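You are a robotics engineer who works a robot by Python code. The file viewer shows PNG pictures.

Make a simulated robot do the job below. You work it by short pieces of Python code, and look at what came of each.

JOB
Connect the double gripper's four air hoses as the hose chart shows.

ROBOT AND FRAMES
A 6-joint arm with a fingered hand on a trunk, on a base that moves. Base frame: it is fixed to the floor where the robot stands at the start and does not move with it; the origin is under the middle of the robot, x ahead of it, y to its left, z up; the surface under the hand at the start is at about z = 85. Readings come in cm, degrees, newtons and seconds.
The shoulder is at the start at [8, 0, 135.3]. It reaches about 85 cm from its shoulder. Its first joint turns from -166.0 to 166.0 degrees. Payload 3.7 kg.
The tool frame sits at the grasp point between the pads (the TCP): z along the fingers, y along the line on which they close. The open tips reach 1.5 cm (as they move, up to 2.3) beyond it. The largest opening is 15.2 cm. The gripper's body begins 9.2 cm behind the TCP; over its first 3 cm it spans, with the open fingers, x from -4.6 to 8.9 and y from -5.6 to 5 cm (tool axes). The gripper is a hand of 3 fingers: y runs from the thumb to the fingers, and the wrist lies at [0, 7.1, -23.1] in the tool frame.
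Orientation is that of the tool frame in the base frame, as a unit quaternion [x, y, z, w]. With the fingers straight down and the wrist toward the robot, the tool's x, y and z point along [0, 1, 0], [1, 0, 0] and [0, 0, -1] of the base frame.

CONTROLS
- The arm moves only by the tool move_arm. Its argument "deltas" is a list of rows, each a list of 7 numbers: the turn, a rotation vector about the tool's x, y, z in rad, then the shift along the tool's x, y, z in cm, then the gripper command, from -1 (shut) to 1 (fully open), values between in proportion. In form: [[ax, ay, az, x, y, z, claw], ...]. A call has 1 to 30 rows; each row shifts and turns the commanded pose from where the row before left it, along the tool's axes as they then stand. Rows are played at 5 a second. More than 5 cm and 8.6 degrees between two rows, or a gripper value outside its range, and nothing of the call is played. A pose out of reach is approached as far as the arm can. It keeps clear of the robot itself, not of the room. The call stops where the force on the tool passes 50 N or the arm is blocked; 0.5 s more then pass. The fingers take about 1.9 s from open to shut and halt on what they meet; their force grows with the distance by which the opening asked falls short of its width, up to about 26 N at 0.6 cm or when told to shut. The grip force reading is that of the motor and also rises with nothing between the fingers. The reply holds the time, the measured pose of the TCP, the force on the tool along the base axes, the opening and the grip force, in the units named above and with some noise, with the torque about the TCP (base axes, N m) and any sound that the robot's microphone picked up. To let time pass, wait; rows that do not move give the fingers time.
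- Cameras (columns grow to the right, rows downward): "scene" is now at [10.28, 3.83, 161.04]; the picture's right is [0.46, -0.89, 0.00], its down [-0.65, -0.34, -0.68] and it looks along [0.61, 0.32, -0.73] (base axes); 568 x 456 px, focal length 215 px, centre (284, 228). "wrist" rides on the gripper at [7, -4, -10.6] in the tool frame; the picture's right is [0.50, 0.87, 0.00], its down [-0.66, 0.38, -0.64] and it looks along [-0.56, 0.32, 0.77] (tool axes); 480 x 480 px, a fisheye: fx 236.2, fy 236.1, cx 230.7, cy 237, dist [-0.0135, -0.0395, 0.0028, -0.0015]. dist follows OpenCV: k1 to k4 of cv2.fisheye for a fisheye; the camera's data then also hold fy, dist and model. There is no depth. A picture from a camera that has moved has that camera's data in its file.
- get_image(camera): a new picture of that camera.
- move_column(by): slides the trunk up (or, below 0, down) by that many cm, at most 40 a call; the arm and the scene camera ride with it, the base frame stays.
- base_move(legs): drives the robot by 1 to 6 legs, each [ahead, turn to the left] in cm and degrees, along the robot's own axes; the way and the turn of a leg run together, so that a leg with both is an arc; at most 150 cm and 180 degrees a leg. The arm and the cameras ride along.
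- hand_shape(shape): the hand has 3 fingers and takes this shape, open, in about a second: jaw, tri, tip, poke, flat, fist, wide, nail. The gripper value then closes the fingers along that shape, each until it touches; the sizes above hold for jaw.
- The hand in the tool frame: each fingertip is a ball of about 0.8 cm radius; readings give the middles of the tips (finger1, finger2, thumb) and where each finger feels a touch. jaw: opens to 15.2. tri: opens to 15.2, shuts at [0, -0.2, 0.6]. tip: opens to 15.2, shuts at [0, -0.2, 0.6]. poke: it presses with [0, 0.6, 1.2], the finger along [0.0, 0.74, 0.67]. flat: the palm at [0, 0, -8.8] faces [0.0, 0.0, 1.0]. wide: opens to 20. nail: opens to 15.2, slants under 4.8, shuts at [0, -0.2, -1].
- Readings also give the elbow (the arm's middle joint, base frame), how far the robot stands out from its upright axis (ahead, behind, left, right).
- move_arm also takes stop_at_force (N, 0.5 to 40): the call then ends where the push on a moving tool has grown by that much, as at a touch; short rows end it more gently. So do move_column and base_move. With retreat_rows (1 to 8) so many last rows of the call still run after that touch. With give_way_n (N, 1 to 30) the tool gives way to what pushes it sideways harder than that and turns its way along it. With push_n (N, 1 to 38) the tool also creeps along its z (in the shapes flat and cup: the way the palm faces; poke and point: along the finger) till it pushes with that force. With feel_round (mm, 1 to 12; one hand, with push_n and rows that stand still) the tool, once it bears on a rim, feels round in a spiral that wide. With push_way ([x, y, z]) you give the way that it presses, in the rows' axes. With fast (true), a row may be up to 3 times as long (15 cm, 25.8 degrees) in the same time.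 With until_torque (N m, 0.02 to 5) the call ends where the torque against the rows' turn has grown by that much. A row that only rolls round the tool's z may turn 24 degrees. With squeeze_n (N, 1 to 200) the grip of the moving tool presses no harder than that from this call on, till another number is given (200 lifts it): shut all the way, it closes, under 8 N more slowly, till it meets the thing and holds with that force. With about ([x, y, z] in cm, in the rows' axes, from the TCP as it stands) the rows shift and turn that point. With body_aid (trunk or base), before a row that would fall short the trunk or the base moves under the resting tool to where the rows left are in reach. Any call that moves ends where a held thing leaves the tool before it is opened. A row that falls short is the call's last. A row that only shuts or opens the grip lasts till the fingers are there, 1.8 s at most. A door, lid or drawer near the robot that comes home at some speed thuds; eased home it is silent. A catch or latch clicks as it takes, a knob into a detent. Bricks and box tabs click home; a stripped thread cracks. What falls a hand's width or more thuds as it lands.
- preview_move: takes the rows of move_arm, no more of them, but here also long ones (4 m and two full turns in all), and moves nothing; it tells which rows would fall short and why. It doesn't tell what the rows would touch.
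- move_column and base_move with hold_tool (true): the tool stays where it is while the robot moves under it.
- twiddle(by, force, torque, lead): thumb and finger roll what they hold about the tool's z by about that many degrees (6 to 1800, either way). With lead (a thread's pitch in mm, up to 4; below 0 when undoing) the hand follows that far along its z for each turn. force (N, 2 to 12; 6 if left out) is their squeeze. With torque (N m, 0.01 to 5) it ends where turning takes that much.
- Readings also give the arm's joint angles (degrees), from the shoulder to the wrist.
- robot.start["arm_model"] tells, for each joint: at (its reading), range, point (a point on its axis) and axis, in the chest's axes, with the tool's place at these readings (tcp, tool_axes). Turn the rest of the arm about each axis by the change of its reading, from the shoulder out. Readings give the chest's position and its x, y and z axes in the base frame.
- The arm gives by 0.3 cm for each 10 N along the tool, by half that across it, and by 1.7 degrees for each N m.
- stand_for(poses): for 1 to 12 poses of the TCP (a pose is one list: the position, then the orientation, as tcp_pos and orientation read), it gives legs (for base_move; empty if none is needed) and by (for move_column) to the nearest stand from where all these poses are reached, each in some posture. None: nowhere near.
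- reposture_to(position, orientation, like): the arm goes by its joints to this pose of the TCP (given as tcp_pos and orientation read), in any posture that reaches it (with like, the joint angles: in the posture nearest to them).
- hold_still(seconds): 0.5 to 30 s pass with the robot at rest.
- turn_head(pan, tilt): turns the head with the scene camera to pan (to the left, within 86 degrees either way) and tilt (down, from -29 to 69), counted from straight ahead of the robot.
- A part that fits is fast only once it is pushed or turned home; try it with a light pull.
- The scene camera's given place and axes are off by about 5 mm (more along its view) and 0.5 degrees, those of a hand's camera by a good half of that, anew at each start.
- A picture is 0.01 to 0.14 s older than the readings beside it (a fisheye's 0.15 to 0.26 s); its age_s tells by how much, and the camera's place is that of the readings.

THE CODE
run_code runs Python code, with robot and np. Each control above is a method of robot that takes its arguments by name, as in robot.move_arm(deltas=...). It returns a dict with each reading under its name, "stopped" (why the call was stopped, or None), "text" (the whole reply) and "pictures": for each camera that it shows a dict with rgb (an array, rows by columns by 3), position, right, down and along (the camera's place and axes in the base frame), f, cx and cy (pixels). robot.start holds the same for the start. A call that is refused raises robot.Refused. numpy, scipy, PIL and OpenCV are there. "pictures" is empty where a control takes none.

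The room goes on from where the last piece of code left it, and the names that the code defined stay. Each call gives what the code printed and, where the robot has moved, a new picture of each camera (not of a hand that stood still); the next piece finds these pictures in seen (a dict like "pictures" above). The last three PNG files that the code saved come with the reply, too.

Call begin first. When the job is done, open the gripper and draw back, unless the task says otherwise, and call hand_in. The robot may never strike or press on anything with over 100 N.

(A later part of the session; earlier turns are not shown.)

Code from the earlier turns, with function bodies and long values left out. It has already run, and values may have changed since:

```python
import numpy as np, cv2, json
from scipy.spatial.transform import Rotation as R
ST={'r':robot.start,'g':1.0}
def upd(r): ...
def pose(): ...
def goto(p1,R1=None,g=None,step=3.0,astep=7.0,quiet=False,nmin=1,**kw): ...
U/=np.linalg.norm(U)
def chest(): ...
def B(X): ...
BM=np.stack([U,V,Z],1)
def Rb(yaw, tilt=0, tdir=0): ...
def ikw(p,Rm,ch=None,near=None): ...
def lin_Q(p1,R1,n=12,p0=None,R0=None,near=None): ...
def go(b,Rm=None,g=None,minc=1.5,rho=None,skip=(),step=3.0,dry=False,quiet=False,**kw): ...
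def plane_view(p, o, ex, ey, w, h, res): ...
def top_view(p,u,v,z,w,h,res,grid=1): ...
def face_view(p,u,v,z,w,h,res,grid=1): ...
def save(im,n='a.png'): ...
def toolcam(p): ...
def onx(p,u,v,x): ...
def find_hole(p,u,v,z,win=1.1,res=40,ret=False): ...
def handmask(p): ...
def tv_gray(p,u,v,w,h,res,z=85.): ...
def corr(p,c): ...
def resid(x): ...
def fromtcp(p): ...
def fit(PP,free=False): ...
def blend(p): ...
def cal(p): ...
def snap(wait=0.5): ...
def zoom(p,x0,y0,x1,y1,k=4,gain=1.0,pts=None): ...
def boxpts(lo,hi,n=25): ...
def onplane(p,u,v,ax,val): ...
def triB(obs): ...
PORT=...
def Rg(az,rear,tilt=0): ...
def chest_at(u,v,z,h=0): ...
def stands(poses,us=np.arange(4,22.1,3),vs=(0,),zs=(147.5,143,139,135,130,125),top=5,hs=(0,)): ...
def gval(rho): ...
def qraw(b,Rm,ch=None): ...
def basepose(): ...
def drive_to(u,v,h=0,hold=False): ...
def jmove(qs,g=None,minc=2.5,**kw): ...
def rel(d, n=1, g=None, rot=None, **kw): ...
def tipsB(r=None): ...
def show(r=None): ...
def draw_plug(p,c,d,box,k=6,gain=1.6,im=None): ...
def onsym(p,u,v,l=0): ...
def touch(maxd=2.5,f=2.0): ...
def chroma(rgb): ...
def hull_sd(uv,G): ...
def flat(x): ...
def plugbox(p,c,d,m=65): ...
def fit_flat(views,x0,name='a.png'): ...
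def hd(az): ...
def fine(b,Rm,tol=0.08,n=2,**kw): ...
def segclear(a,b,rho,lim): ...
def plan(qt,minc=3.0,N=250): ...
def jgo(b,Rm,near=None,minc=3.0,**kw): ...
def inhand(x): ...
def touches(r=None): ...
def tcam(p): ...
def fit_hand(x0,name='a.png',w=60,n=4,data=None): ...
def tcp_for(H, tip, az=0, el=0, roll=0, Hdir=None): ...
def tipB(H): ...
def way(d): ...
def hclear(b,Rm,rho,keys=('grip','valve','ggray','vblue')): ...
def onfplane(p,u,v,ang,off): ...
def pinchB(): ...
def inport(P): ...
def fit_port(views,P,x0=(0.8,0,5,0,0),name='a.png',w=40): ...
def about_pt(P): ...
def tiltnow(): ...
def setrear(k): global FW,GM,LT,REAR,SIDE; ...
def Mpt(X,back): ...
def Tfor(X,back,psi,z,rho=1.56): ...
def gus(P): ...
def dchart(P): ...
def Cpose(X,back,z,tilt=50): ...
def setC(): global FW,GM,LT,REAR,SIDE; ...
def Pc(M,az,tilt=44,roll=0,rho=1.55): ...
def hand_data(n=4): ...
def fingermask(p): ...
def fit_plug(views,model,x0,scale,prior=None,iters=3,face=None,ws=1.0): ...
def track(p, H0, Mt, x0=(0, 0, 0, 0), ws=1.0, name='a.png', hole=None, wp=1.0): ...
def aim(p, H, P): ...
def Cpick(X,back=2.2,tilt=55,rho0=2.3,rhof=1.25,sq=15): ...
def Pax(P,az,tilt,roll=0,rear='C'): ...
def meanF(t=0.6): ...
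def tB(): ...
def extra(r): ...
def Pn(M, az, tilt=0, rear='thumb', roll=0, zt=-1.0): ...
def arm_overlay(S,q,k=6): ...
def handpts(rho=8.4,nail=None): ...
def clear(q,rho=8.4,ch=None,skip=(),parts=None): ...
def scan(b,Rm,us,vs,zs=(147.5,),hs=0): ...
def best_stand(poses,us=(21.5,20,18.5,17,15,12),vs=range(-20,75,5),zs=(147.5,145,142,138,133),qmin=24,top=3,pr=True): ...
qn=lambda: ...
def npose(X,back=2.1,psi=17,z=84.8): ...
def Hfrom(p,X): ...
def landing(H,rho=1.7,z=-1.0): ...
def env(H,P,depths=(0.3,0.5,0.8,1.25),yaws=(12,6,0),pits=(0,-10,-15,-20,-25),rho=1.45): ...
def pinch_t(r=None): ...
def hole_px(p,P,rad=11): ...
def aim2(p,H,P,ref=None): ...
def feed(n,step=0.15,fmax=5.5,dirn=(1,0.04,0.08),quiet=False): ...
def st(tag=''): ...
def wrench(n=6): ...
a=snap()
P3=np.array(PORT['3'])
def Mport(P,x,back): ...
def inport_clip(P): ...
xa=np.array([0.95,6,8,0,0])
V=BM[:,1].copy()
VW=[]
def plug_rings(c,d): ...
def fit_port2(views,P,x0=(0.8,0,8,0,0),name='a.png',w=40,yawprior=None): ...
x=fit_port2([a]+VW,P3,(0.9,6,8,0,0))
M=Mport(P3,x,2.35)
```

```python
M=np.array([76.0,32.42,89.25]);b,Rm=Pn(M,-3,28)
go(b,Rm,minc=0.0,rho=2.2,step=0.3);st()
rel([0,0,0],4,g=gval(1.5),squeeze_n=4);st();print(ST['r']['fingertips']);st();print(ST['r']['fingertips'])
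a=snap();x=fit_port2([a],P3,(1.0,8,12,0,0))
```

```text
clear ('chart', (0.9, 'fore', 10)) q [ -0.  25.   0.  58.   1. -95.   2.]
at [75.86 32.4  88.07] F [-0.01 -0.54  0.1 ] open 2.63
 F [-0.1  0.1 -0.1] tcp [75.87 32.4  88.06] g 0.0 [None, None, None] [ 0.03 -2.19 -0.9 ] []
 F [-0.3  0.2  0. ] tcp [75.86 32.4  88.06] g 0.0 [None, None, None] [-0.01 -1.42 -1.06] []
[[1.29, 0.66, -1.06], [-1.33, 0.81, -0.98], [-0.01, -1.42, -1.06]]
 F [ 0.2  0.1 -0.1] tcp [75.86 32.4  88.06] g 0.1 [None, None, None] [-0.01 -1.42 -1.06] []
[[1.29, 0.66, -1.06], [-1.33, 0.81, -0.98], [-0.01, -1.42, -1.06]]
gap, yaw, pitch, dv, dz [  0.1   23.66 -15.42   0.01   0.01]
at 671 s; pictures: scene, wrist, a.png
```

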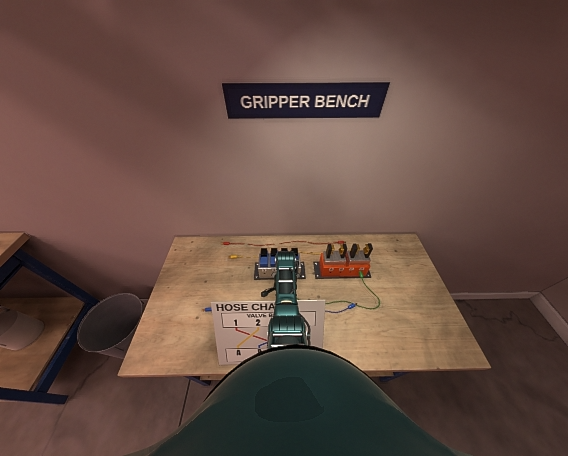

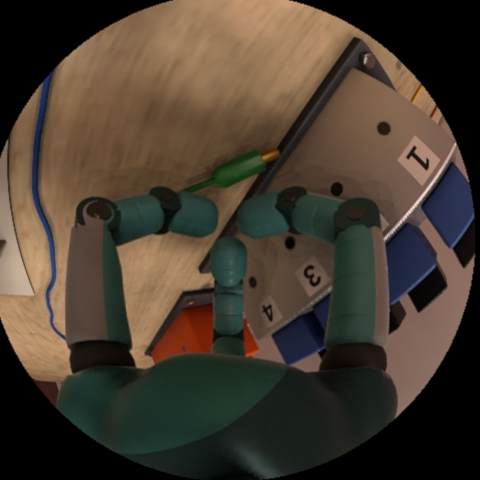

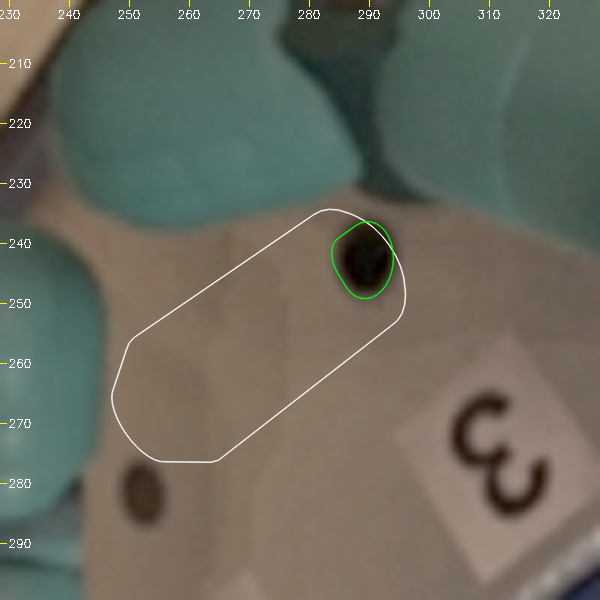

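```python
print([l for l in ST['r']['text'].split('\n') if 'heard' in l])
a0=a
go([74,32.5,90.5],Rb(-3,20,-3),minc=0.5,rho=2.35,step=1.0,g=gval(2.35),squeeze_n=200);a1=snap()
print(onplane(a0,262,161,2,85.7),onplane(a0,218,177,2,85.7))
s0=onplane(a0,262,161,2,85.7);s1=onplane(a0,218,177,2,85.7)
X=fit_flat([a0,a1],[s0[0],s0[1],np.degrees(np.arctan2(*(s0-s1)[[1,0]]))])
save(top_view(a1,70,28,85.3,30,22,25,2),'b.png')
```

```text
[]
clear ('valve', (1.0, 'tip', 0)) q [  -0.   27.    0.   61.    1. -108.    2.]
at [73.99 32.57 90.5 ] F [-0.3 -0.2  0.1] open 2.96
[77.83 35.62 85.7 ] [75.48 33.85 85.7 ]
shoulder u,v, az [77.57 35.65 42.54]
at 673 s; pictures: scene, wrist, a.png, b.png
```

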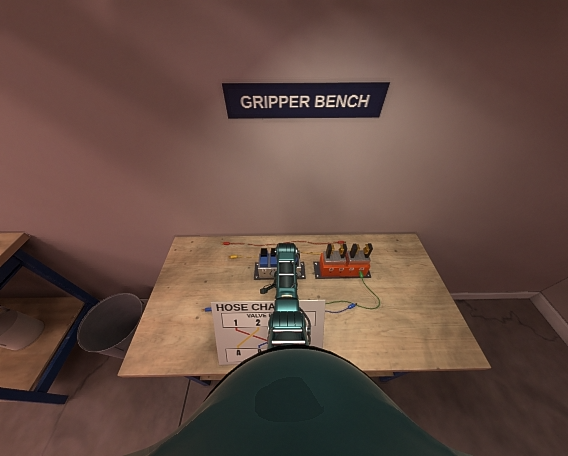

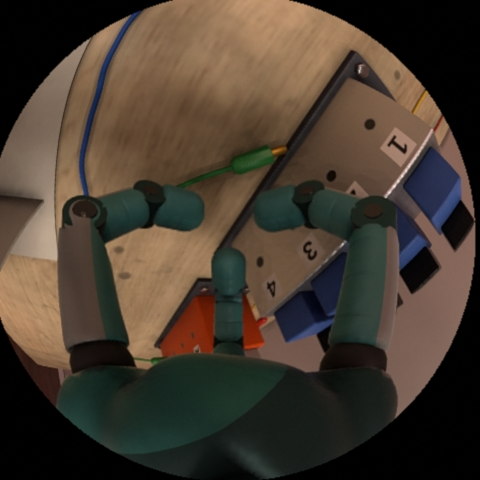

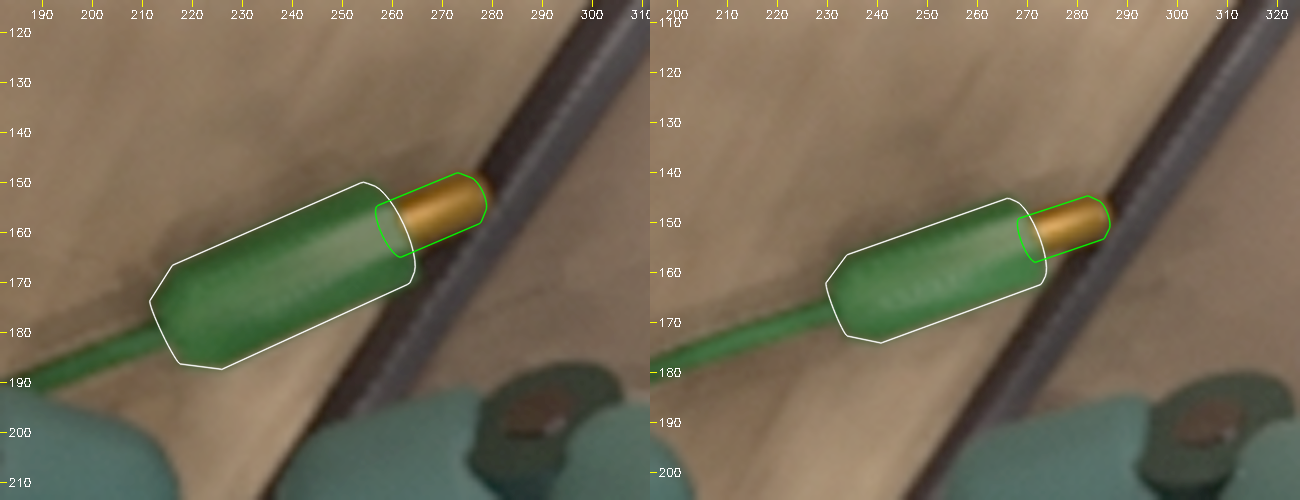

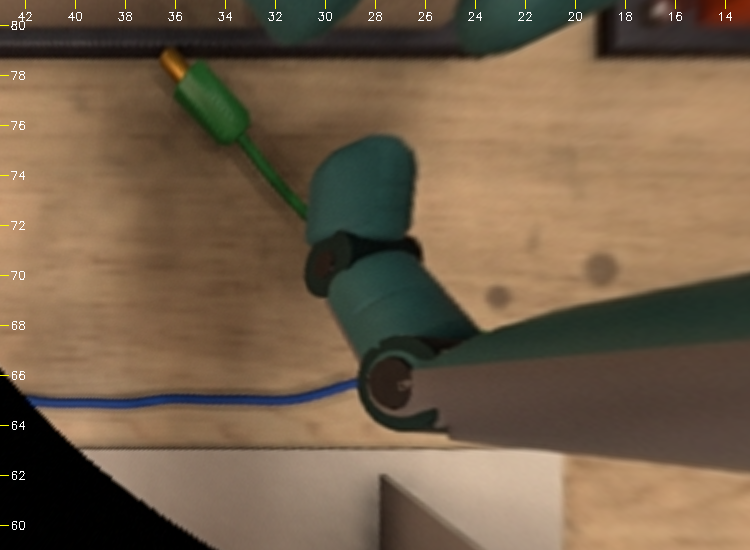

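```python
u0,v0,h0=basepose()
def zscan(b,Rm,zs=(147.7,146,145,144,143,142,141,140,138),uv=None):
    u,v=uv or basepose()[:2];o=[]
    for z in zs:
        ch=chest_at(u,v,z,h0);q=qraw(b,Rm,ch)
        if q is not None: o.append((z,int(q[3]),int(q[5]),clear(q,2,ch,parts=('fore','upper','wrist','flange'))[0][0]))
    print(o)
for tl in (4,8,11):
    Rm=Rb(25,tl,25);b=np.array([72.4,30.8,86.2])-BM.T@Rm@np.array([0,-1,-1]);print(tl,b,hclear(b,Rm,1.0));zscan(b,Rm)
for Xp in ([73.9,32.3,42],[72.5,31,42],[73,33,55],[72,33,70]):
    T,Rm=npose(Xp,2.4,15);print(Xp,hclear(T,Rm,2.35));zscan(T,Rm);zscan(T,Rm,uv=(22,30))
```

```text
4 [73.37 31.25 85.27] (0.5, 'valve', 16)
[(142, 26, -104, 1.9), (141, 33, -109, 0.3), (140, 38, -112, -0.8), (138, 46, -118, -2.6)]
8 [73.42 31.28 85.35] (0.72, 'valve', 16)
[(145, 19, -94, 3.8), (144, 30, -100, 1.8), (143, 36, -105, 0.5), (142, 41, -108, -0.5), (141, 45, -111, -1.5), (140, 49, -114, -2.4), (138, 55, -119, -4.0)]
11 [73.46 31.3  85.41] (0.89, 'valve', 16)
[(146, 28, -94, 2.6), (145, 35, -99, 1.3), (144, 40, -103, 0.3), (143, 45, -106, -0.7), (142, 48, -109, -1.5), (141, 52, -112, -2.3), (140, 55, -114, -3.1), (138, 60, -119, -4.0)]
[73.9, 32.3, 42] (1.42, 'valve', 16)
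[(142, 26, -106, 1.0), (141, 34, -111, -0.5), (140, 39, -115, -1.7), (138, 47, -120, -3.5)]
[(145, 22, -102, 2.9), (144, 32, -108, 0.9), (143, 38, -112, -0.4), (142, 42, -115, -1.5), (141, 47, -118, -2.5), (140, 50, -121, -3.3), (138, 56, -126, -3.7)]
[72.5, 31, 42] (2.83, 'valve', 16)
[(144, 26, -103, 1.3), (143, 34, -108, -0.2), (142, 39, -112, -1.3), (141, 44, -115, -2.3), (140, 47, -118, -3.1), (138, 54, -123, -3.9)]
[(146, 31, -105, 1.3), (145, 37, -109, 0.0), (144, 42, -112, -1.1), (143, 47, -116, -2.0), (142, 50, -118, -2.8), (141, 54, -121, -3.6), (140, 57, -123, -4.0), (138, 62, -128, -4.1)]
[73, 33, 55] (1.17, 'valve', 16)
[(144, 24, -99, 1.7), (143, 32, -104, 0.0), (142, 38, -108, -1.1), (141, 43, -111, -2.1), (140, 47, -114, -3.0), (138, 53, -119, -3.9)]
[(146, 27, -100, 1.9), (145, 35, -105, 0.4), (144, 40, -108, -0.7), (143, 45, -112, -1.7), (142, 49, -114, -2.5), (141, 52, -117, -3.3), (140, 55, -119, -3.8), (138, 61, -124, -4.1)]
[72, 33, 70] (1.11, 'valve', 16)
[(146, 25, -92, 1.5), (145, 33, -97, 0.1), (144, 39, -100, -1.0), (143, 44, -103, -1.9), (142, 48, -106, -2.7), (141, 51, -108, -3.5), (140, 55, -110, -4.0), (138, 60, -115, -4.0)]
[(147.7, 28, -93, 1.6), (146, 40, -100, -0.4), (145, 45, -103, -1.3), (144, 49, -106, -2.2), (143, 53, -109, -2.9), (142, 56, -111, -3.6), (141, 59, -113, -4.0), (140, 62, -115, -3.9), (138, 67, -119, -4.1)]
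at 673 s; pictures: none, as the robot has not moved
```

```python
def col(z,hold=True,minc=1.0):
    u,v,h=basepose();z0=chest()[0][2];p,Rc=pose();rho=0.8+7.6*(ST['g']+1)/2;best=99
    for zz in np.linspace(z0,z,6):
        ch=chest_at(u,v,zz,h);q=ikw(p,Rc.as_matrix(),ch) if hold else qn()
        if q is None: raise RuntimeError('no ik at %.1f'%zz)
        best=min(best,clear(q,rho,ch,parts=('fore','upper','wrist','flange','palm','cam') if hold else None)[0][0])
    if best<minc: raise RuntimeError('too close %.1f'%best)
    r=upd(robot.move_column(by=float(z-z0),hold_tool=hold));print('column',chest()[0][2],'clear',best,r['stopped'],B(pose()[0]),r['joint angles'])
Rm=Rb(25,8,25);b=np.array([72.4,30.8,86.2])-BM.T@Rm@np.array([0,-1,-1])
go([74.3,31.5,88],Rb(25,11,25),minc=0.3,rho=1.0,g=gval(1.0),step=1.0)
```

```text
clear ('valve', (0.1, 'fing', 11)) q [ -0.  43.   0.  26. -12. -95. -24.]
{'chart': (2.9, 'fore', 0), 'valve': (0.1, 'fing', 11), 'vblue': (1.3, 'fing', 11), 'table': (2.8, 'tip', 11), 'vplate': (3.3, 'tip', 11), 'vblack': (4.9, 'fing', 11), 'foot': (6.7, 'fing', 6), 'grip': (10.8, 'fing', 6), 'gplate': (10.4, 'fing', 11), 'ggray': (11.7, 'fing', 6), 'gjaw': (12.9, 'fing', 6), 'wall': (26.3, 'fore', 11)}
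Traceback (most recent call last):
  File "code116", line 11, in <module>
    go([74.3,31.5,88],Rb(25,11,25),minc=0.3,rho=1.0,g=gval(1.0),step=1.0)
    ~~^^^^^^^^^^^^^^^^^^^^^^^^^^^^^^^^^^^^^^^^^^^^^^^^^^^^^^^^^^^^^^^^^^^
  File "code11", line 32, in go
    if m[1][0]<minc: print(c);raise RuntimeError('too close')
                              ^^^^^^^^^^^^^^^^^^^^^^^^^^^^^^^
RuntimeError: too close
at 673 s; pictures: none, as the robot has not moved
```

```python
go([73.3,31.2,87.6],Rb(25,11,25),minc=0.5,rho=1.0,g=gval(1.0),step=1.0)
col(146.2)
a1=snap();save(top_view(a1,72,30,85.3,16,16,40,1),'b.png')
for tl in (8,11):
    Rm=Rb(25,tl,25);zscan(np.array([73.4,31.3,85.4]),Rm,zs=(146.2,145.5,145));zscan(np.array([69.5,28,85.4]),Rm,zs=(146.2,145.5,145))
```

```text
clear ('valve', (1.1, 'fing', 11)) q [ -0.  38.   0.  33. -12. -98. -25.]
at [73.32 31.01 87.45] F [-1.09  0.24 -0.2 ] open 0.54
column 146.18 clear 2.3 None [73.18 31.12 87.55] [0.2, 35.8, 0.0, 41.8, -12.8, -103.9, -26.6]
[(145, 21, -95, 3.5)]
[(146.2, 45, -104, -0.5), (145.5, 48, -106, -1.0), (145, 50, -108, -1.3)]
[(146.2, 27, -94, 2.8), (145.5, 32, -97, 1.8), (145, 36, -99, 1.2)]
[(146.2, 51, -104, -1.1), (145.5, 54, -106, -1.6), (145, 56, -107, -1.9)]
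at 676 s; pictures: scene, wrist, b.png
```

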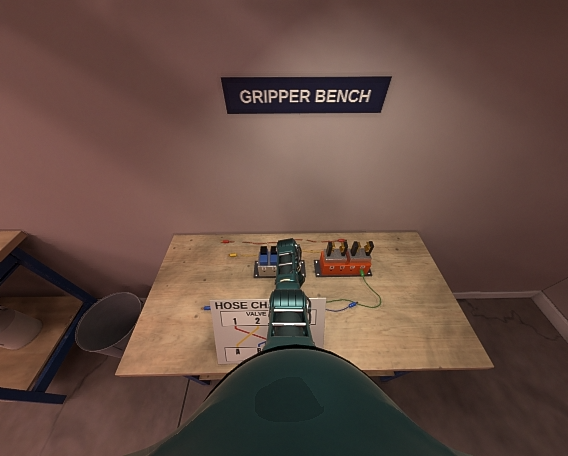

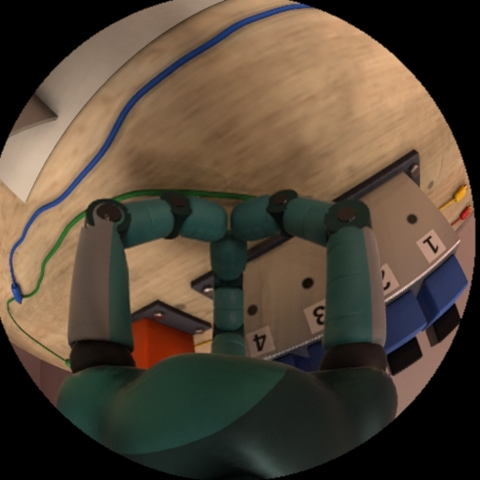

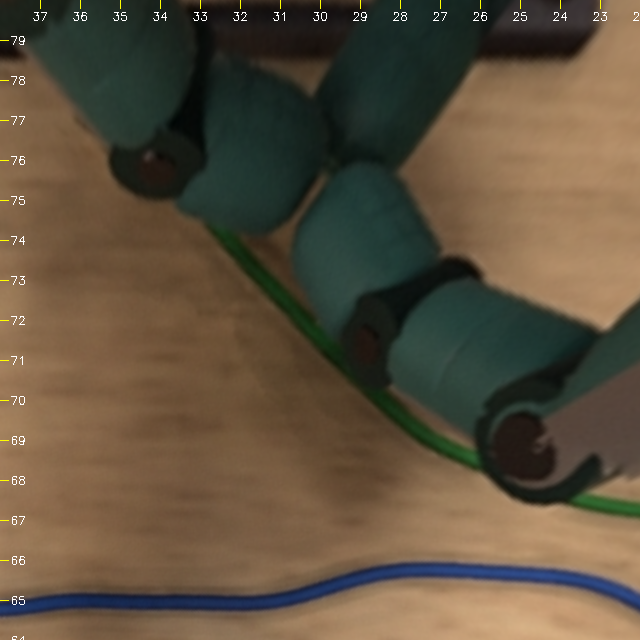

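```python
def thumbpose(P,az,tl,rho=1.0):
    Rm=Rb(az,tl,az);return np.array(P,float)-BM.T@Rm@np.array([0,-rho,-1]),Rm
b,Rm=thumbpose([72.4,30.8,86.8],27,10.5);go(b,Rm,minc=0.3,rho=1.0,step=0.5);st()
for i in range(9):
    rel([0,0,-0.1],1);F=st(str(i)+' thumb %s'%np.round(tipsB()[2],2))
    if F[2]>1.2: break
zt=tipsB()[2][2]
for t_ in np.linspace(0,1,4): 
    b,Rm=thumbpose([72.4-4.5*t_,30.8-3.5*t_,zt],27,10.5-10*t_);q=qraw(b,Rm);print(np.round(q),clear(q,1.0,parts=('fore',))[0])
```

```text
clear ('valve', (0.8, 'fing', 9)) q [ -0.  40.   0.  30. -13. -96. -26.]
at [73.49 31.32 85.9 ] F [ 0.98 -0.52 -1.1 ] open 0.3
 F [-0.1 -0.2  0.4] tcp [73.5  31.33 85.91] g 0.1 [None, None, None] [ 0.   -1.03 -0.99] []
0 thumb [72.53 30.82 86.77] F [ 0.4 -0.3  0. ] tcp [73.62 31.36 85.98] g 0.1 [None, None, None] [ 0.   -1.03 -0.99] []
1 thumb [72.42 30.65 86.47] F [-0.3  0.3 -0.4] tcp [73.52 31.2  85.72] g 0.1 [None, None, None] [ 0.   -1.03 -0.99] []
2 thumb [72.5  30.77 86.41] F [ 0.1 -0.1 -0. ] tcp [73.55 31.31 85.61] g 0.1 [None, None, None] [ 0.   -1.03 -0.99] []
3 thumb [72.48 30.83 86.41] F [-0.   0.1 -0.2] tcp [73.53 31.38 85.62] g 0.1 [None, None, None] [ 0.   -1.03 -0.99] []
4 thumb [72.46 30.84 86.4 ] F [ 0.  -0.3 -0.1] tcp [73.51 31.37 85.6 ] g 0.0 [None, None, None] [ 0.   -1.03 -0.99] []
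5 thumb [72.5  30.83 86.13] F [ 0.3 -0.1  0.1] tcp [73.57 31.38 85.37] g 0.0 [None, None, None] [ 0.   -1.03 -0.99] []
6 thumb [72.44 30.68 86.15] F [-0.1  0.3  0.6] tcp [73.54 31.24 85.37] g 0.0 [None, None, None] [ 0.   -1.03 -0.99] []
7 thumb [72.49 30.7  86.09] F [0.3 0.4 1.9] tcp [73.55 31.24 85.32] g 0.1 [None, None, None] [ 0.   -1.03 -0.99] []
[ -0.  43.   0.  22. -13. -92. -25.] (3.4, 'chart', 'fore')
[  0.  42.   0.  24. -15. -95. -26.] (2.8, 'chart', 'fore')
[  1.  41.   0.  25. -17. -98. -26.] (2.4, 'chart', 'fore')
[   2.   40.    0.   24.  -19. -100.  -27.] (2.0, 'chart', 'fore')
at 685 s; pictures: scene, wrist
```

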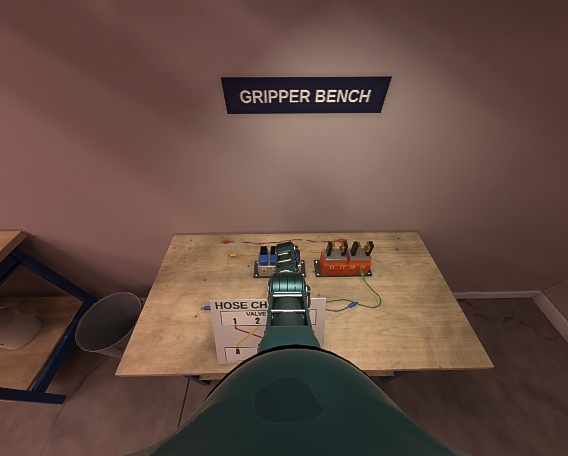

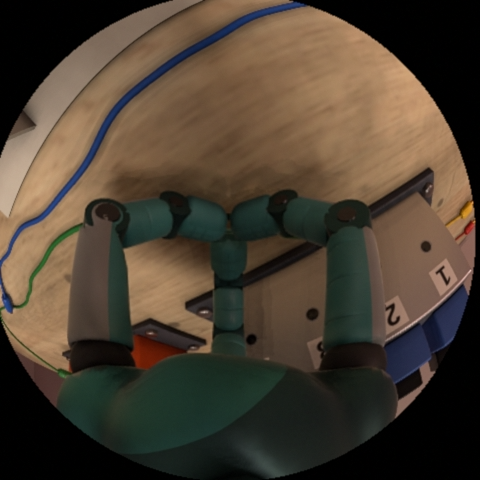

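```python
b,Rm=thumbpose([72.4-4.5,30.8-3.5,zt],27,1.0)
goto(BM@b,R.from_matrix(Rm),step=0.4,quiet=True,push_n=2);st();print(chest()[0][2],ST['r']['joint angles'])
rel([0,0,2],2);rel([0.5,0.5,3.0],3,g=gval(2.35));a0=snap();print(ST['r']['joint angles'])
save(top_view(a0,72,30,85.6,16,16,40,1),'b.png')
```

```text
F [1.2 0.5 2.4] tcp [68.84 27.95 85.21] g 0.0 [None, None, None] [-0.02 -1.16 -0.92] []
146.19 [1.6, 38.2, 0.0, 29.5, -18.9, -102.2, -27.8]
[1.1, 33.4, 0.0, 48.1, -20.2, -115.3, -32.3]
at 691 s; pictures: scene, wrist, b.png
```

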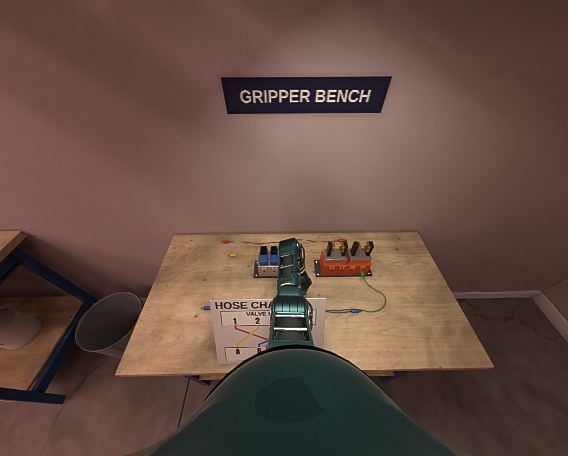

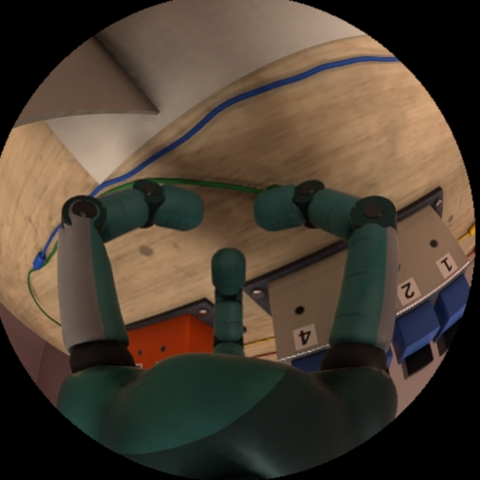

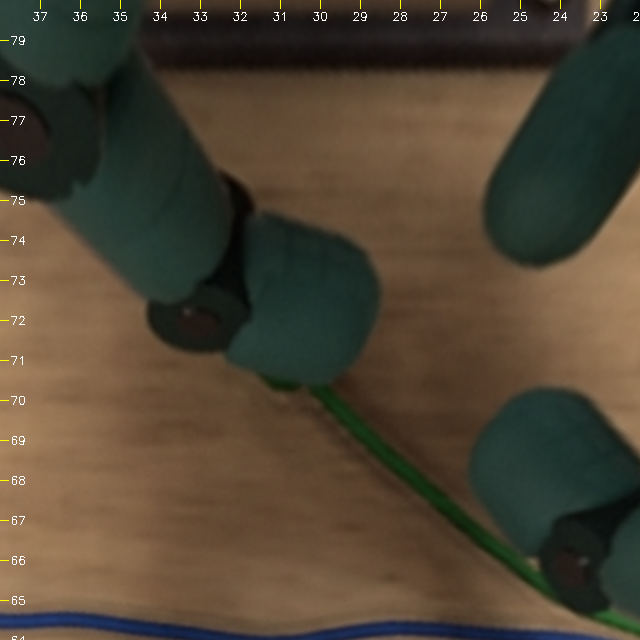

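```python
go([71,31.5,90],Rb(33,4,33),minc=0.5,rho=2.35,step=1.0);a0=snap()
go([72,33,90],Rb(40,4,40),minc=0.5,rho=2.35,step=1.0);a1=snap()
X=fit_flat([a0,a1],[72.7,32.3,45])
T,Rm=npose(X,2.3,15);print(T,hclear(T,Rm,2.35));zscan(T,Rm,zs=(146.2,145.5,145,144.5,144,143.5))
```

```text
NO IK
Traceback (most recent call last):
  File "code120", line 2, in <module>
    go([71,31.5,90],Rb(33,4,33),minc=0.5,rho=2.35,step=1.0);a0=snap()
    ~~^^^^^^^^^^^^^^^^^^^^^^^^^^^^^^^^^^^^^^^^^^^^^^^^^^^^^
  File "code11", line 29, in go
    if Q is None: print('NO IK');raise RuntimeError('no ik')
                                 ^^^^^^^^^^^^^^^^^^^^^^^^^^^
RuntimeError: no ik
at 691 s; pictures: none, as the robot has not moved
```

```python
q=qraw([71,31.5,90],Rb(33,4,33));print(np.round(q),clear(q,2.35)[:2])
goto(BM@np.array([71,31.5,90.]),R.from_matrix(Rb(33,4,33)),step=1.0,quiet=True);a0=snap()
go([72,33,90],Rb(40,4,40),minc=0.3,rho=2.35,step=1.0);a1=snap()
X=fit_flat([a0,a1],[72.7,32.3,45])
T,Rm=npose(X,2.3,15);print(T,hclear(T,Rm,2.35));zscan(T,Rm,zs=(146.2,145.5,145,144.5,144,143.5))
```

```text
[  -3.   34.    0.   50.  -20. -114.  -35.] [(1.8, 'valve', 'fing'), (2.3, 'chart', 'fore')]
clear ('valve', (0.5, 'fing', 11)) q [  -5.   36.    0.   46.  -22. -111.  -38.]
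at [72.09 32.99 90.05] F [-0.08 -0.18  0.5 ] open 2.97
shoulder u,v, az [72.61 32.63 48.48]
[70.36 30.54 84.8 ] (2.05, 'valve', 16)
[(144.5, 19, -98, 2.5), (144, 26, -102, 1.3), (143.5, 30, -105, 0.5)]
at 694 s; pictures: scene, wrist, a.png
```

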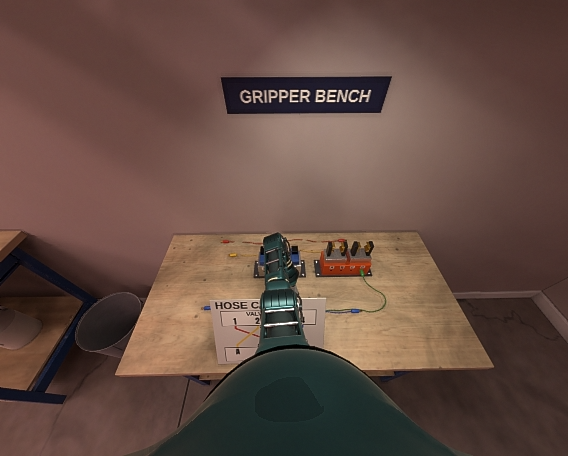

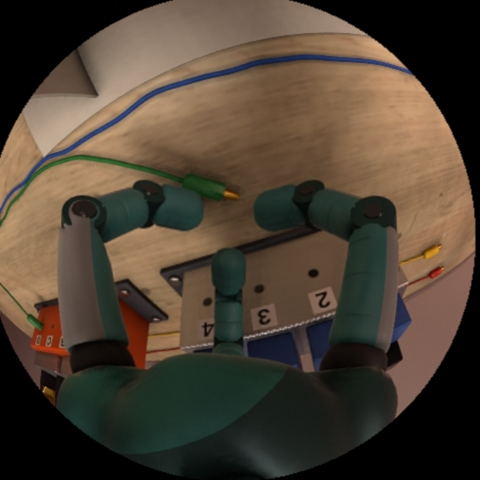

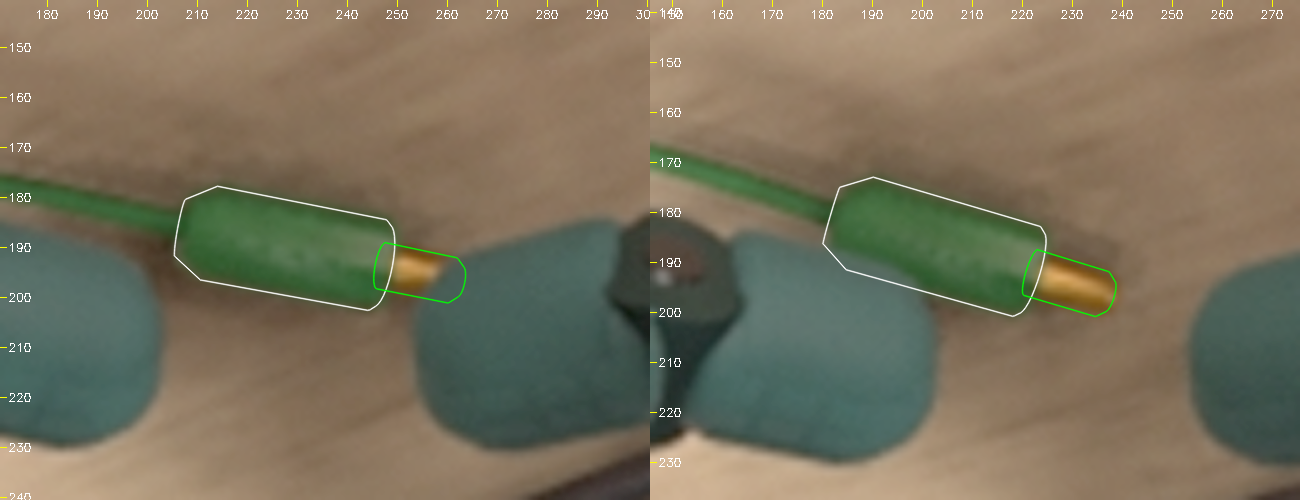

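```python
T,Rm=npose(X,2.3,16)
go([T[0],T[1],87.6],Rm,minc=0.5,rho=2.35,step=1.0);fine(np.array([T[0],T[1],87.6]),Rm)
col(144.0,hold=False,minc=0.3)
fine(np.array([T[0],T[1],85.4]),Rm);st()
r=rel([0,0,-0.8],8,stop_at_force=2);st();print(chest()[0][2],r['joint angles'])
def look_land(H0=(3.0,.5,16)):
    a=snap();h=fit_plug([tcam(a)],lambda x:inhand([x[0],x[1],0.84,x[2],0]),H0,[.1,.1,2]);h=np.array([h[0],h[1],.84,h[2],0]);print(h,np.array(landing(h)).tolist())
    save(draw_plug(tcam(a),*inhand(h),(170,180,330,290),6));return h
H=look_land()
```

```text
clear ('valve', (0.6, 'fing', 0)) q [  -2.   40.    0.   31.  -20. -106.  -30.]
at [70.29 30.54 87.6 ] F [-0.03  1.21  0.4 ] open 2.97
column 144.06 clear 0.6 None [70.26 30.59 85.43] [-2.4, 40.0, 0.0, 31.3, -20.2, -106.1, -30.8]
 F [0.5 0.4 0.4] tcp [70.3  30.56 85.47] g 0.0 [None, None, None] [ 0.04 -2.32 -0.82] []
 F [-0.1 -0.1  0.8] tcp [70.38 30.66 84.84] g 0.0 [None, None, [-0.1, -2.3, -0.1]] [ 0.   -2.37 -0.97] []
144.06 [-2.4, 43.2, 0.0, 23.1, -19.8, -101.4, -29.0]
[ 2.89  0.57  0.84 16.22  0.  ] [[1.71, 1.44], [2.53, 1.4], [4.57, 0.75]]
at 701 s; pictures: scene, wrist, a.png
```

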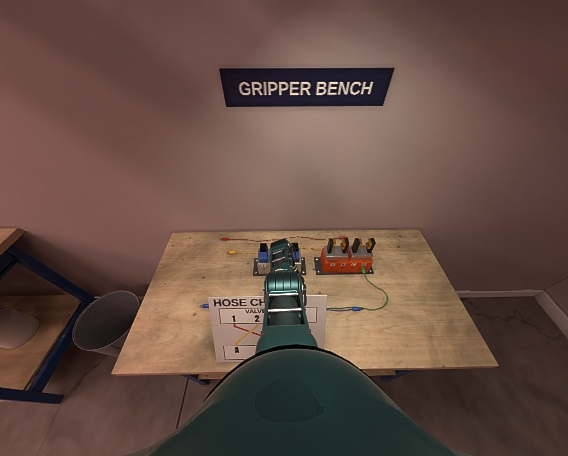

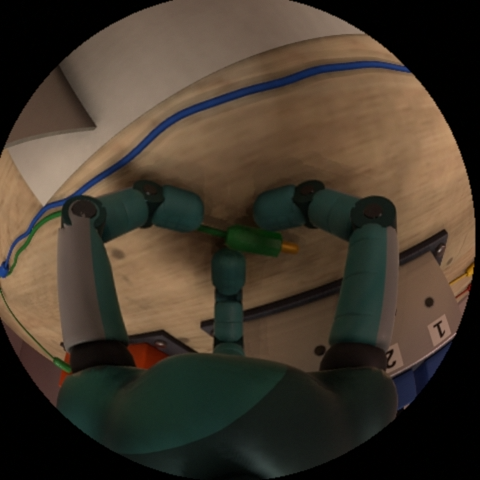

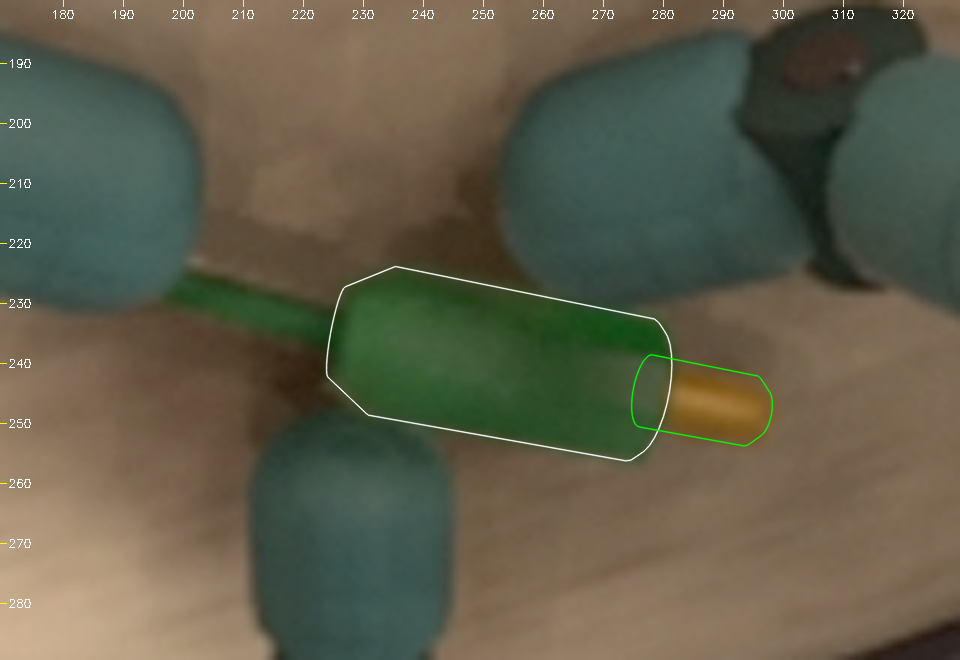

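```python
rel(-0.25*hd(48)+[0,0,0.15],2);rel([0,0,-0.15],2);st();H=look_land()
rel([0,0,0],5,g=gval(1.45),squeeze_n=5,push_n=1.5);st();print(ST['r']['fingertips']);st();print(ST['r']['fingertips'])
rel([0,0,1.2],3);st()
H=fit_hand([3.1,0.55,0.84,14,0]);print(np.array(landing(H,1.6)).tolist())
```

```text
F [ 0.  -0.1  0. ] tcp [70.16 30.37 84.91] g 0.0 [None, None, None] [ 0.   -2.37 -0.97] []
[ 3.25  0.7   0.84 16.26  0.  ] [[2.09, 1.42], [2.91, 1.42], [4.95, 0.73]]
 F [0.  0.  2.3] tcp [70.26 30.24 84.88] g 0.0 [[0.9, 0.9, -0.6], [-0.9, 0.8, -0.6], None] [-0.04 -1.52 -1.01] []
[[1.36, 0.81, -0.87], [-1.31, 0.84, -1.03], [-0.04, -1.52, -1.01]]
 F [-0.2  0.2  3.1] tcp [70.26 30.24 84.84] g 0.1 [[0.9, 0.9, -0.6], [-0.9, 1.0, -0.6], [0.0, -1.5, -0.2]] [-0.04 -1.52 -1.01] []
[[1.32, 0.78, -0.98], [-1.42, 0.78, -1.06], [-0.04, -1.52, -1.01]]
 F [ 0.2  0.4 -0. ] tcp [70.31 30.3  86.  ] g 0.0 [[0.7, 0.9, -0.9], [-0.7, 0.9, -0.9], None] [ 0.02 -1.49 -0.89] []
shoulder f,l,u, yaw, pitch [ 3.3   0.76  0.85 17.8  -0.01] | contacts behind shoulder [2.29 2.75] off axis [ 0.   -0.    0.15] tip [4.49 1.14 0.85] thumb None
[[2.19, 1.37], [3.04, 1.28], [4.9, 0.79]]
at 709 s; pictures: scene, wrist, a.png
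```

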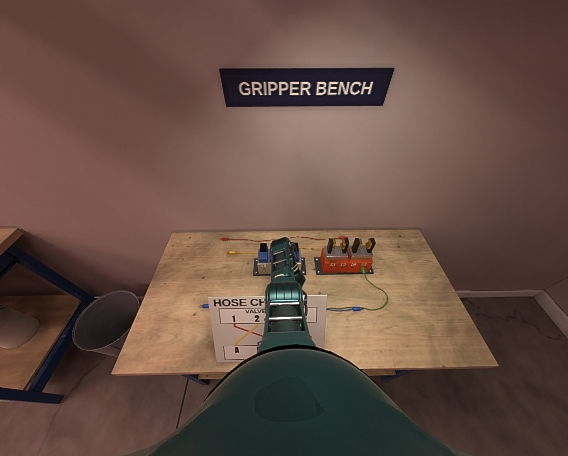

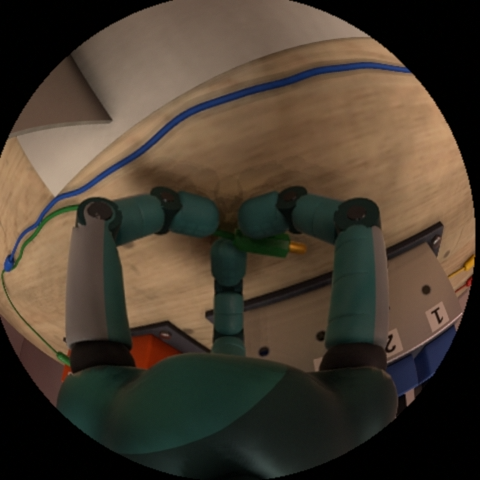

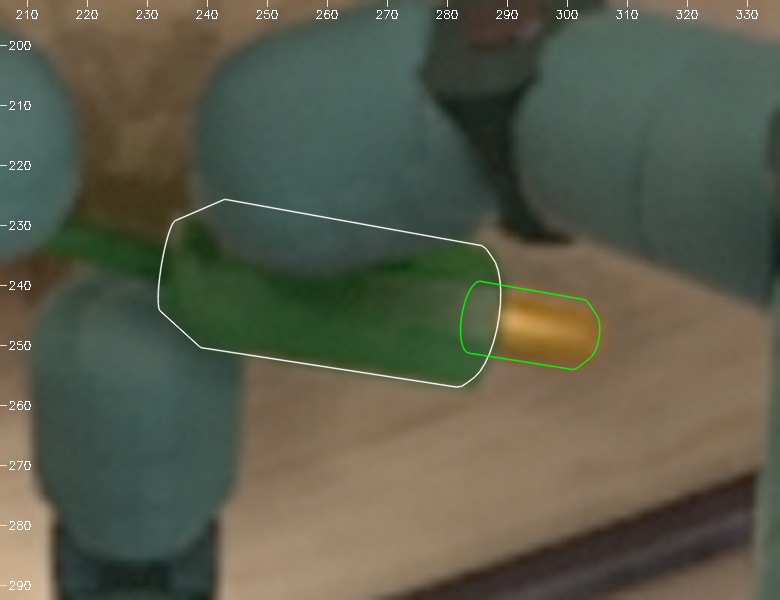

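```python
env(H,PORT['3'],yaws=(18,12,6,0),pits=(-5,-10,-15,-20),rho=1.55)
for Hd in ((10,-8),(10,-12),(5,-20),(0,-27)):
    b,Rm=tcp_for(H,P3+[0.5,0,0],Hdir=Hd);print(Hd);zscan(b,Rm,zs=(147.7,147,146,145,144))
```

```text
18 -5 mis 5 [-0.84, -1.04, -1.05, -1.05] ('valve', 6) None
18 -10 mis 10 [-0.55, -0.75, -1.05, -1.05] ('valve', 6) ([0, 44, 33, 8, -105, 17], (2.3, 'vblue', 'palm'))
18 -15 mis 15 [-0.26, -0.46, -0.76, -1.05] ('valve', 6) ([-1, 37, 46, 7, -106, 18], (1.7, 'chart', 'fore'))
18 -20 mis 20 [0.01, -0.19, -0.49, -0.94] ('valve', 6) ([-1, 32, 54, 6, -104, 18], (0.3, 'chart', 'fore'))
12 -5 mis 8 [-0.4, -0.6, -0.9, -1.05] ('valve', 6) None
12 -10 mis 12 [-0.11, -0.31, -0.61, -1.05] ('valve', 6) ([0, 45, 31, 5, -105, 11], (2.3, 'vblue', 'palm'))
12 -15 mis 16 [0.17, -0.03, -0.33, -0.78] ('valve', 6) ([0, 38, 45, 5, -107, 11], (2.0, 'chart', 'fore'))
12 -20 mis 21 [0.43, 0.23, -0.07, -0.52] ('valve', 6) ([-1, 32, 53, 4, -105, 11], (0.5, 'chart', 'fore'))
6 -5 mis 13 [0.04, -0.16, -0.46, -0.91] ('valve', 6) None
6 -10 mis 15 [0.32, 0.12, -0.18, -0.63] ('valve', 6) ([0, 46, 29, 2, -104, 5], (2.3, 'vblue', 'palm'))
6 -15 mis 19 [0.59, 0.39, 0.09, -0.36] ('valve', 6) ([0, 38, 44, 2, -107, 5], (2.3, 'chart', 'fore'))
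6 -20 mis 23 [0.85, 0.65, 0.35, -0.1] ('valve', 6) ([0, 33, 53, 2, -105, 5], (0.7, 'chart', 'fore'))
0 -5 mis 18 [0.46, 0.26, -0.04, -0.49] ('valve', 6) None
0 -10 mis 20 [0.74, 0.54, 0.24, -0.21] ('valve', 6) ([0, 46, 27, -1, -104, -1], (2.2, 'vblue', 'palm'))
0 -15 mis 23 [1.0, 0.8, 0.5, 0.05] ('valve', 6) ([0, 38, 43, -1, -106, -2], (2.5, 'chart', 'fore'))
0 -20 mis 27 [1.25, 1.05, 0.75, 0.3] ('valve', 6) ([1, 33, 52, -1, -105, -2], (0.9, 'chart', 'fore'))
(10, -8)
[(145, 20, -100, 6.0), (144, 30, -107, 4.7)]
(10, -12)
[(147, 24, -96, 6.2), (146, 32, -101, 4.7), (145, 38, -105, 3.5), (144, 42, -109, 2.5)]
(5, -20)
[(147.7, 42, -96, 3.0), (147, 45, -98, 2.4), (146, 49, -101, 1.7), (145, 53, -104, 1.0), (144, 56, -107, 0.3)]
(0, -27)
[(147.7, 52, -92, 1.1), (147, 54, -94, 0.6), (146, 57, -97, 0.1), (145, 61, -100, -0.5), (144, 63, -102, -1.1)]
at 709 s; pictures: none, as the robot has not moved
```

```python
col(147.6,hold=False,minc=0.3)
b,Rm=tcp_for(H,P3+[-1.5,0,0],Hdir=(9,-14))
go([72,31.5,89],Rb(10,11,10),minc=0.5,rho=1.55,step=1.0);go(b,Rm,minc=0.5,rho=1.55,step=1.0);st()
a=snap();Mt=pinch_t();H1=track(a,H,Mt,hole=P3);off=aim2(a,H1,P3)
rel(off-[0.7,0,0],4);a=snap();H1=track(a,H,Mt,hole=P3);off=aim2(a,H1,P3);st()
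```

```text
column 147.56 clear 0.8 None [70.34 30.3  89.54] [-2.1, 38.6, 0.0, 35.7, -20.7, -108.7, -32.2]
clear ('valve', (2.6, 'fing', 0)) q [   1.   32.    0.   49.   -6. -109.  -12.]
at [72.04 31.53 88.96] F [-0.51 -0.44 -0.9 ] open 1.32
clear ('valve', (2.1, 'fing', 11)) q [   0.   34.    0.   44.    3. -104.    8.]
at [73.36 32.46 88.05] F [-0.67 -0.04 -0.4 ] open 1.32
 F [-0.   0.3  0.3] tcp [73.36 32.51 88.05] g 0.0 [[0.7, 0.9, -1.0], [-0.7, 0.9, -1.0], None] [ 0.02 -1.49 -0.89] []
dyaw, dpitch, slide, rise [-0.71 -3.13  0.02  0.09] H [ 3.33  0.73  0.8  17.09 -3.14]
tip [77.71 32.96 89.97] dir [ 8.64 10.23] hole [79.25 33.09 90.1 ] (array([322.25, 249.9 ]), np.int64(99)) offset [1.54 0.13 0.13]
dyaw, dpitch, slide, rise [-1.29 -3.52  0.04  0.07] H [ 3.35  0.71  0.76 16.51 -3.54]
tip [78.58 32.94 90.02] dir [8.04 9.9 ] hole [79.25 32.98 90.03] (array([311.08, 248.28]), np.int64(100)) offset [0.67 0.05 0.02]
 F [ 0.1  0.4 -0.1] tcp [74.18 32.51 88.27] g 0.0 [[0.8, 0.9, -1.0], [-0.7, 0.9, -1.0], None] [ 0.02 -1.49 -0.89] []
at 716 s; pictures: scene, wrist, a.png
```

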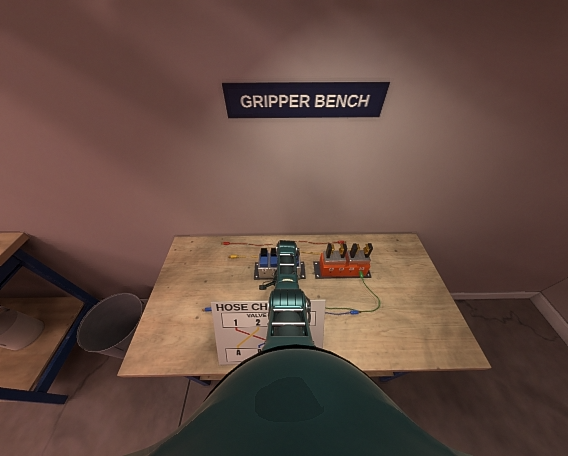

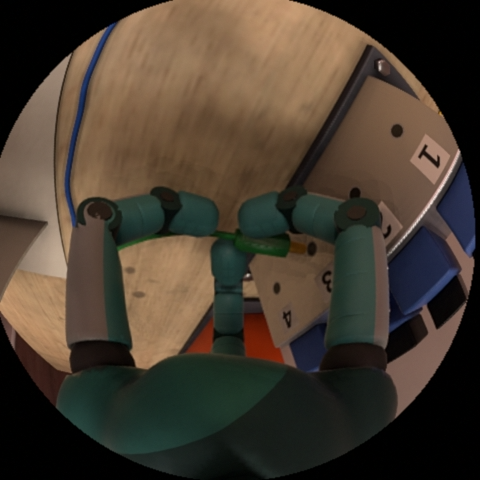

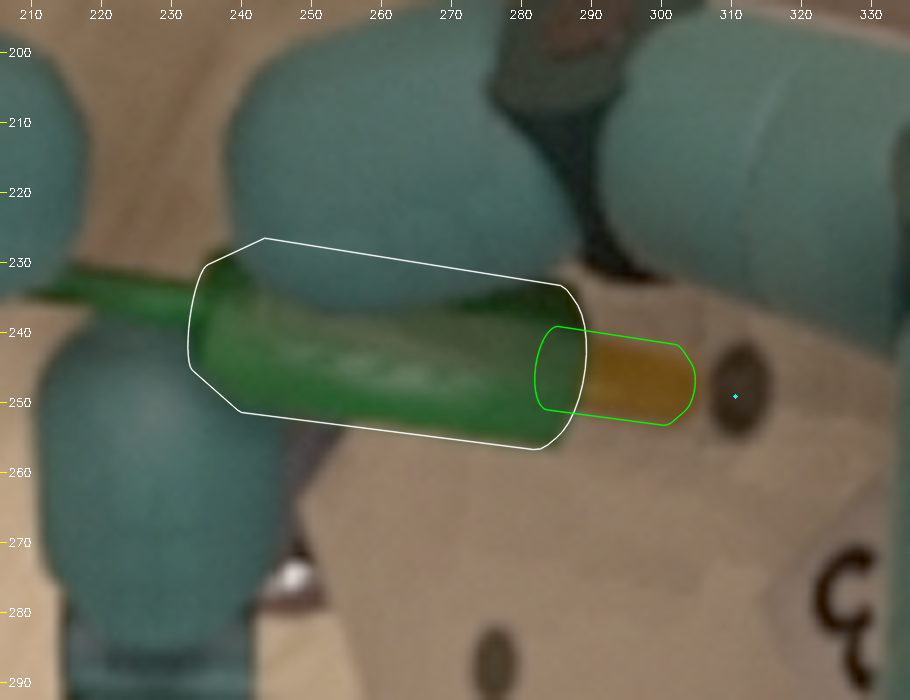

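```python
rel(off-[0.2,0,0],3);st()
print(feed(6,fmax=2.5))
a=snap();H2=track(a,H,Mt,hole=P3);aim2(a,H2,P3)
```

```text
F [ 0.1  0.2 -0.3] tcp [74.75 32.6  88.33] g 0.0 [[0.7, 0.9, -1.0], [-0.7, 0.8, -0.9], None] [ 0.02 -1.49 -0.89] []
0.15 F [-0.   0.  -0.4] M [0.05 0.02 0.01] u 74.87 [[0.8, 1.0, -1.0], [-0.7, 0.8, -1.0], None] []
0.30 F [-0.4 -0.3 -0.1] M [ 0.02 -0.01 -0.02] u 75.02 [[0.7, 0.8, -1.0], [-0.8, 0.8, -0.8], None] []
0.45 F [-2.4 -0.5 -0.7] M [-0.02 -0.04  0.02] u 75.03 [[0.7, 0.9, -1.0], [-0.7, 0.9, -1.0], None] []
0.60 F [-3.8 -0.4 -1.1] M [ 0.01 -0.05 -0.04] u 75.04 [[0.7, 0.9, -1.0], [-0.6, 0.9, -1.0], None] []
force
dyaw, dpitch, slide, rise [-0.26 -3.4   0.01  0.05] H [ 3.31  0.75  0.75 17.54 -3.41]
tip [79.39 33.06 90.03] dir [9.07 9.86] hole [79.25 32.92 90.05] None offset [-0.14 -0.14  0.02]
at 722 s; pictures: scene, wrist, a.png
```

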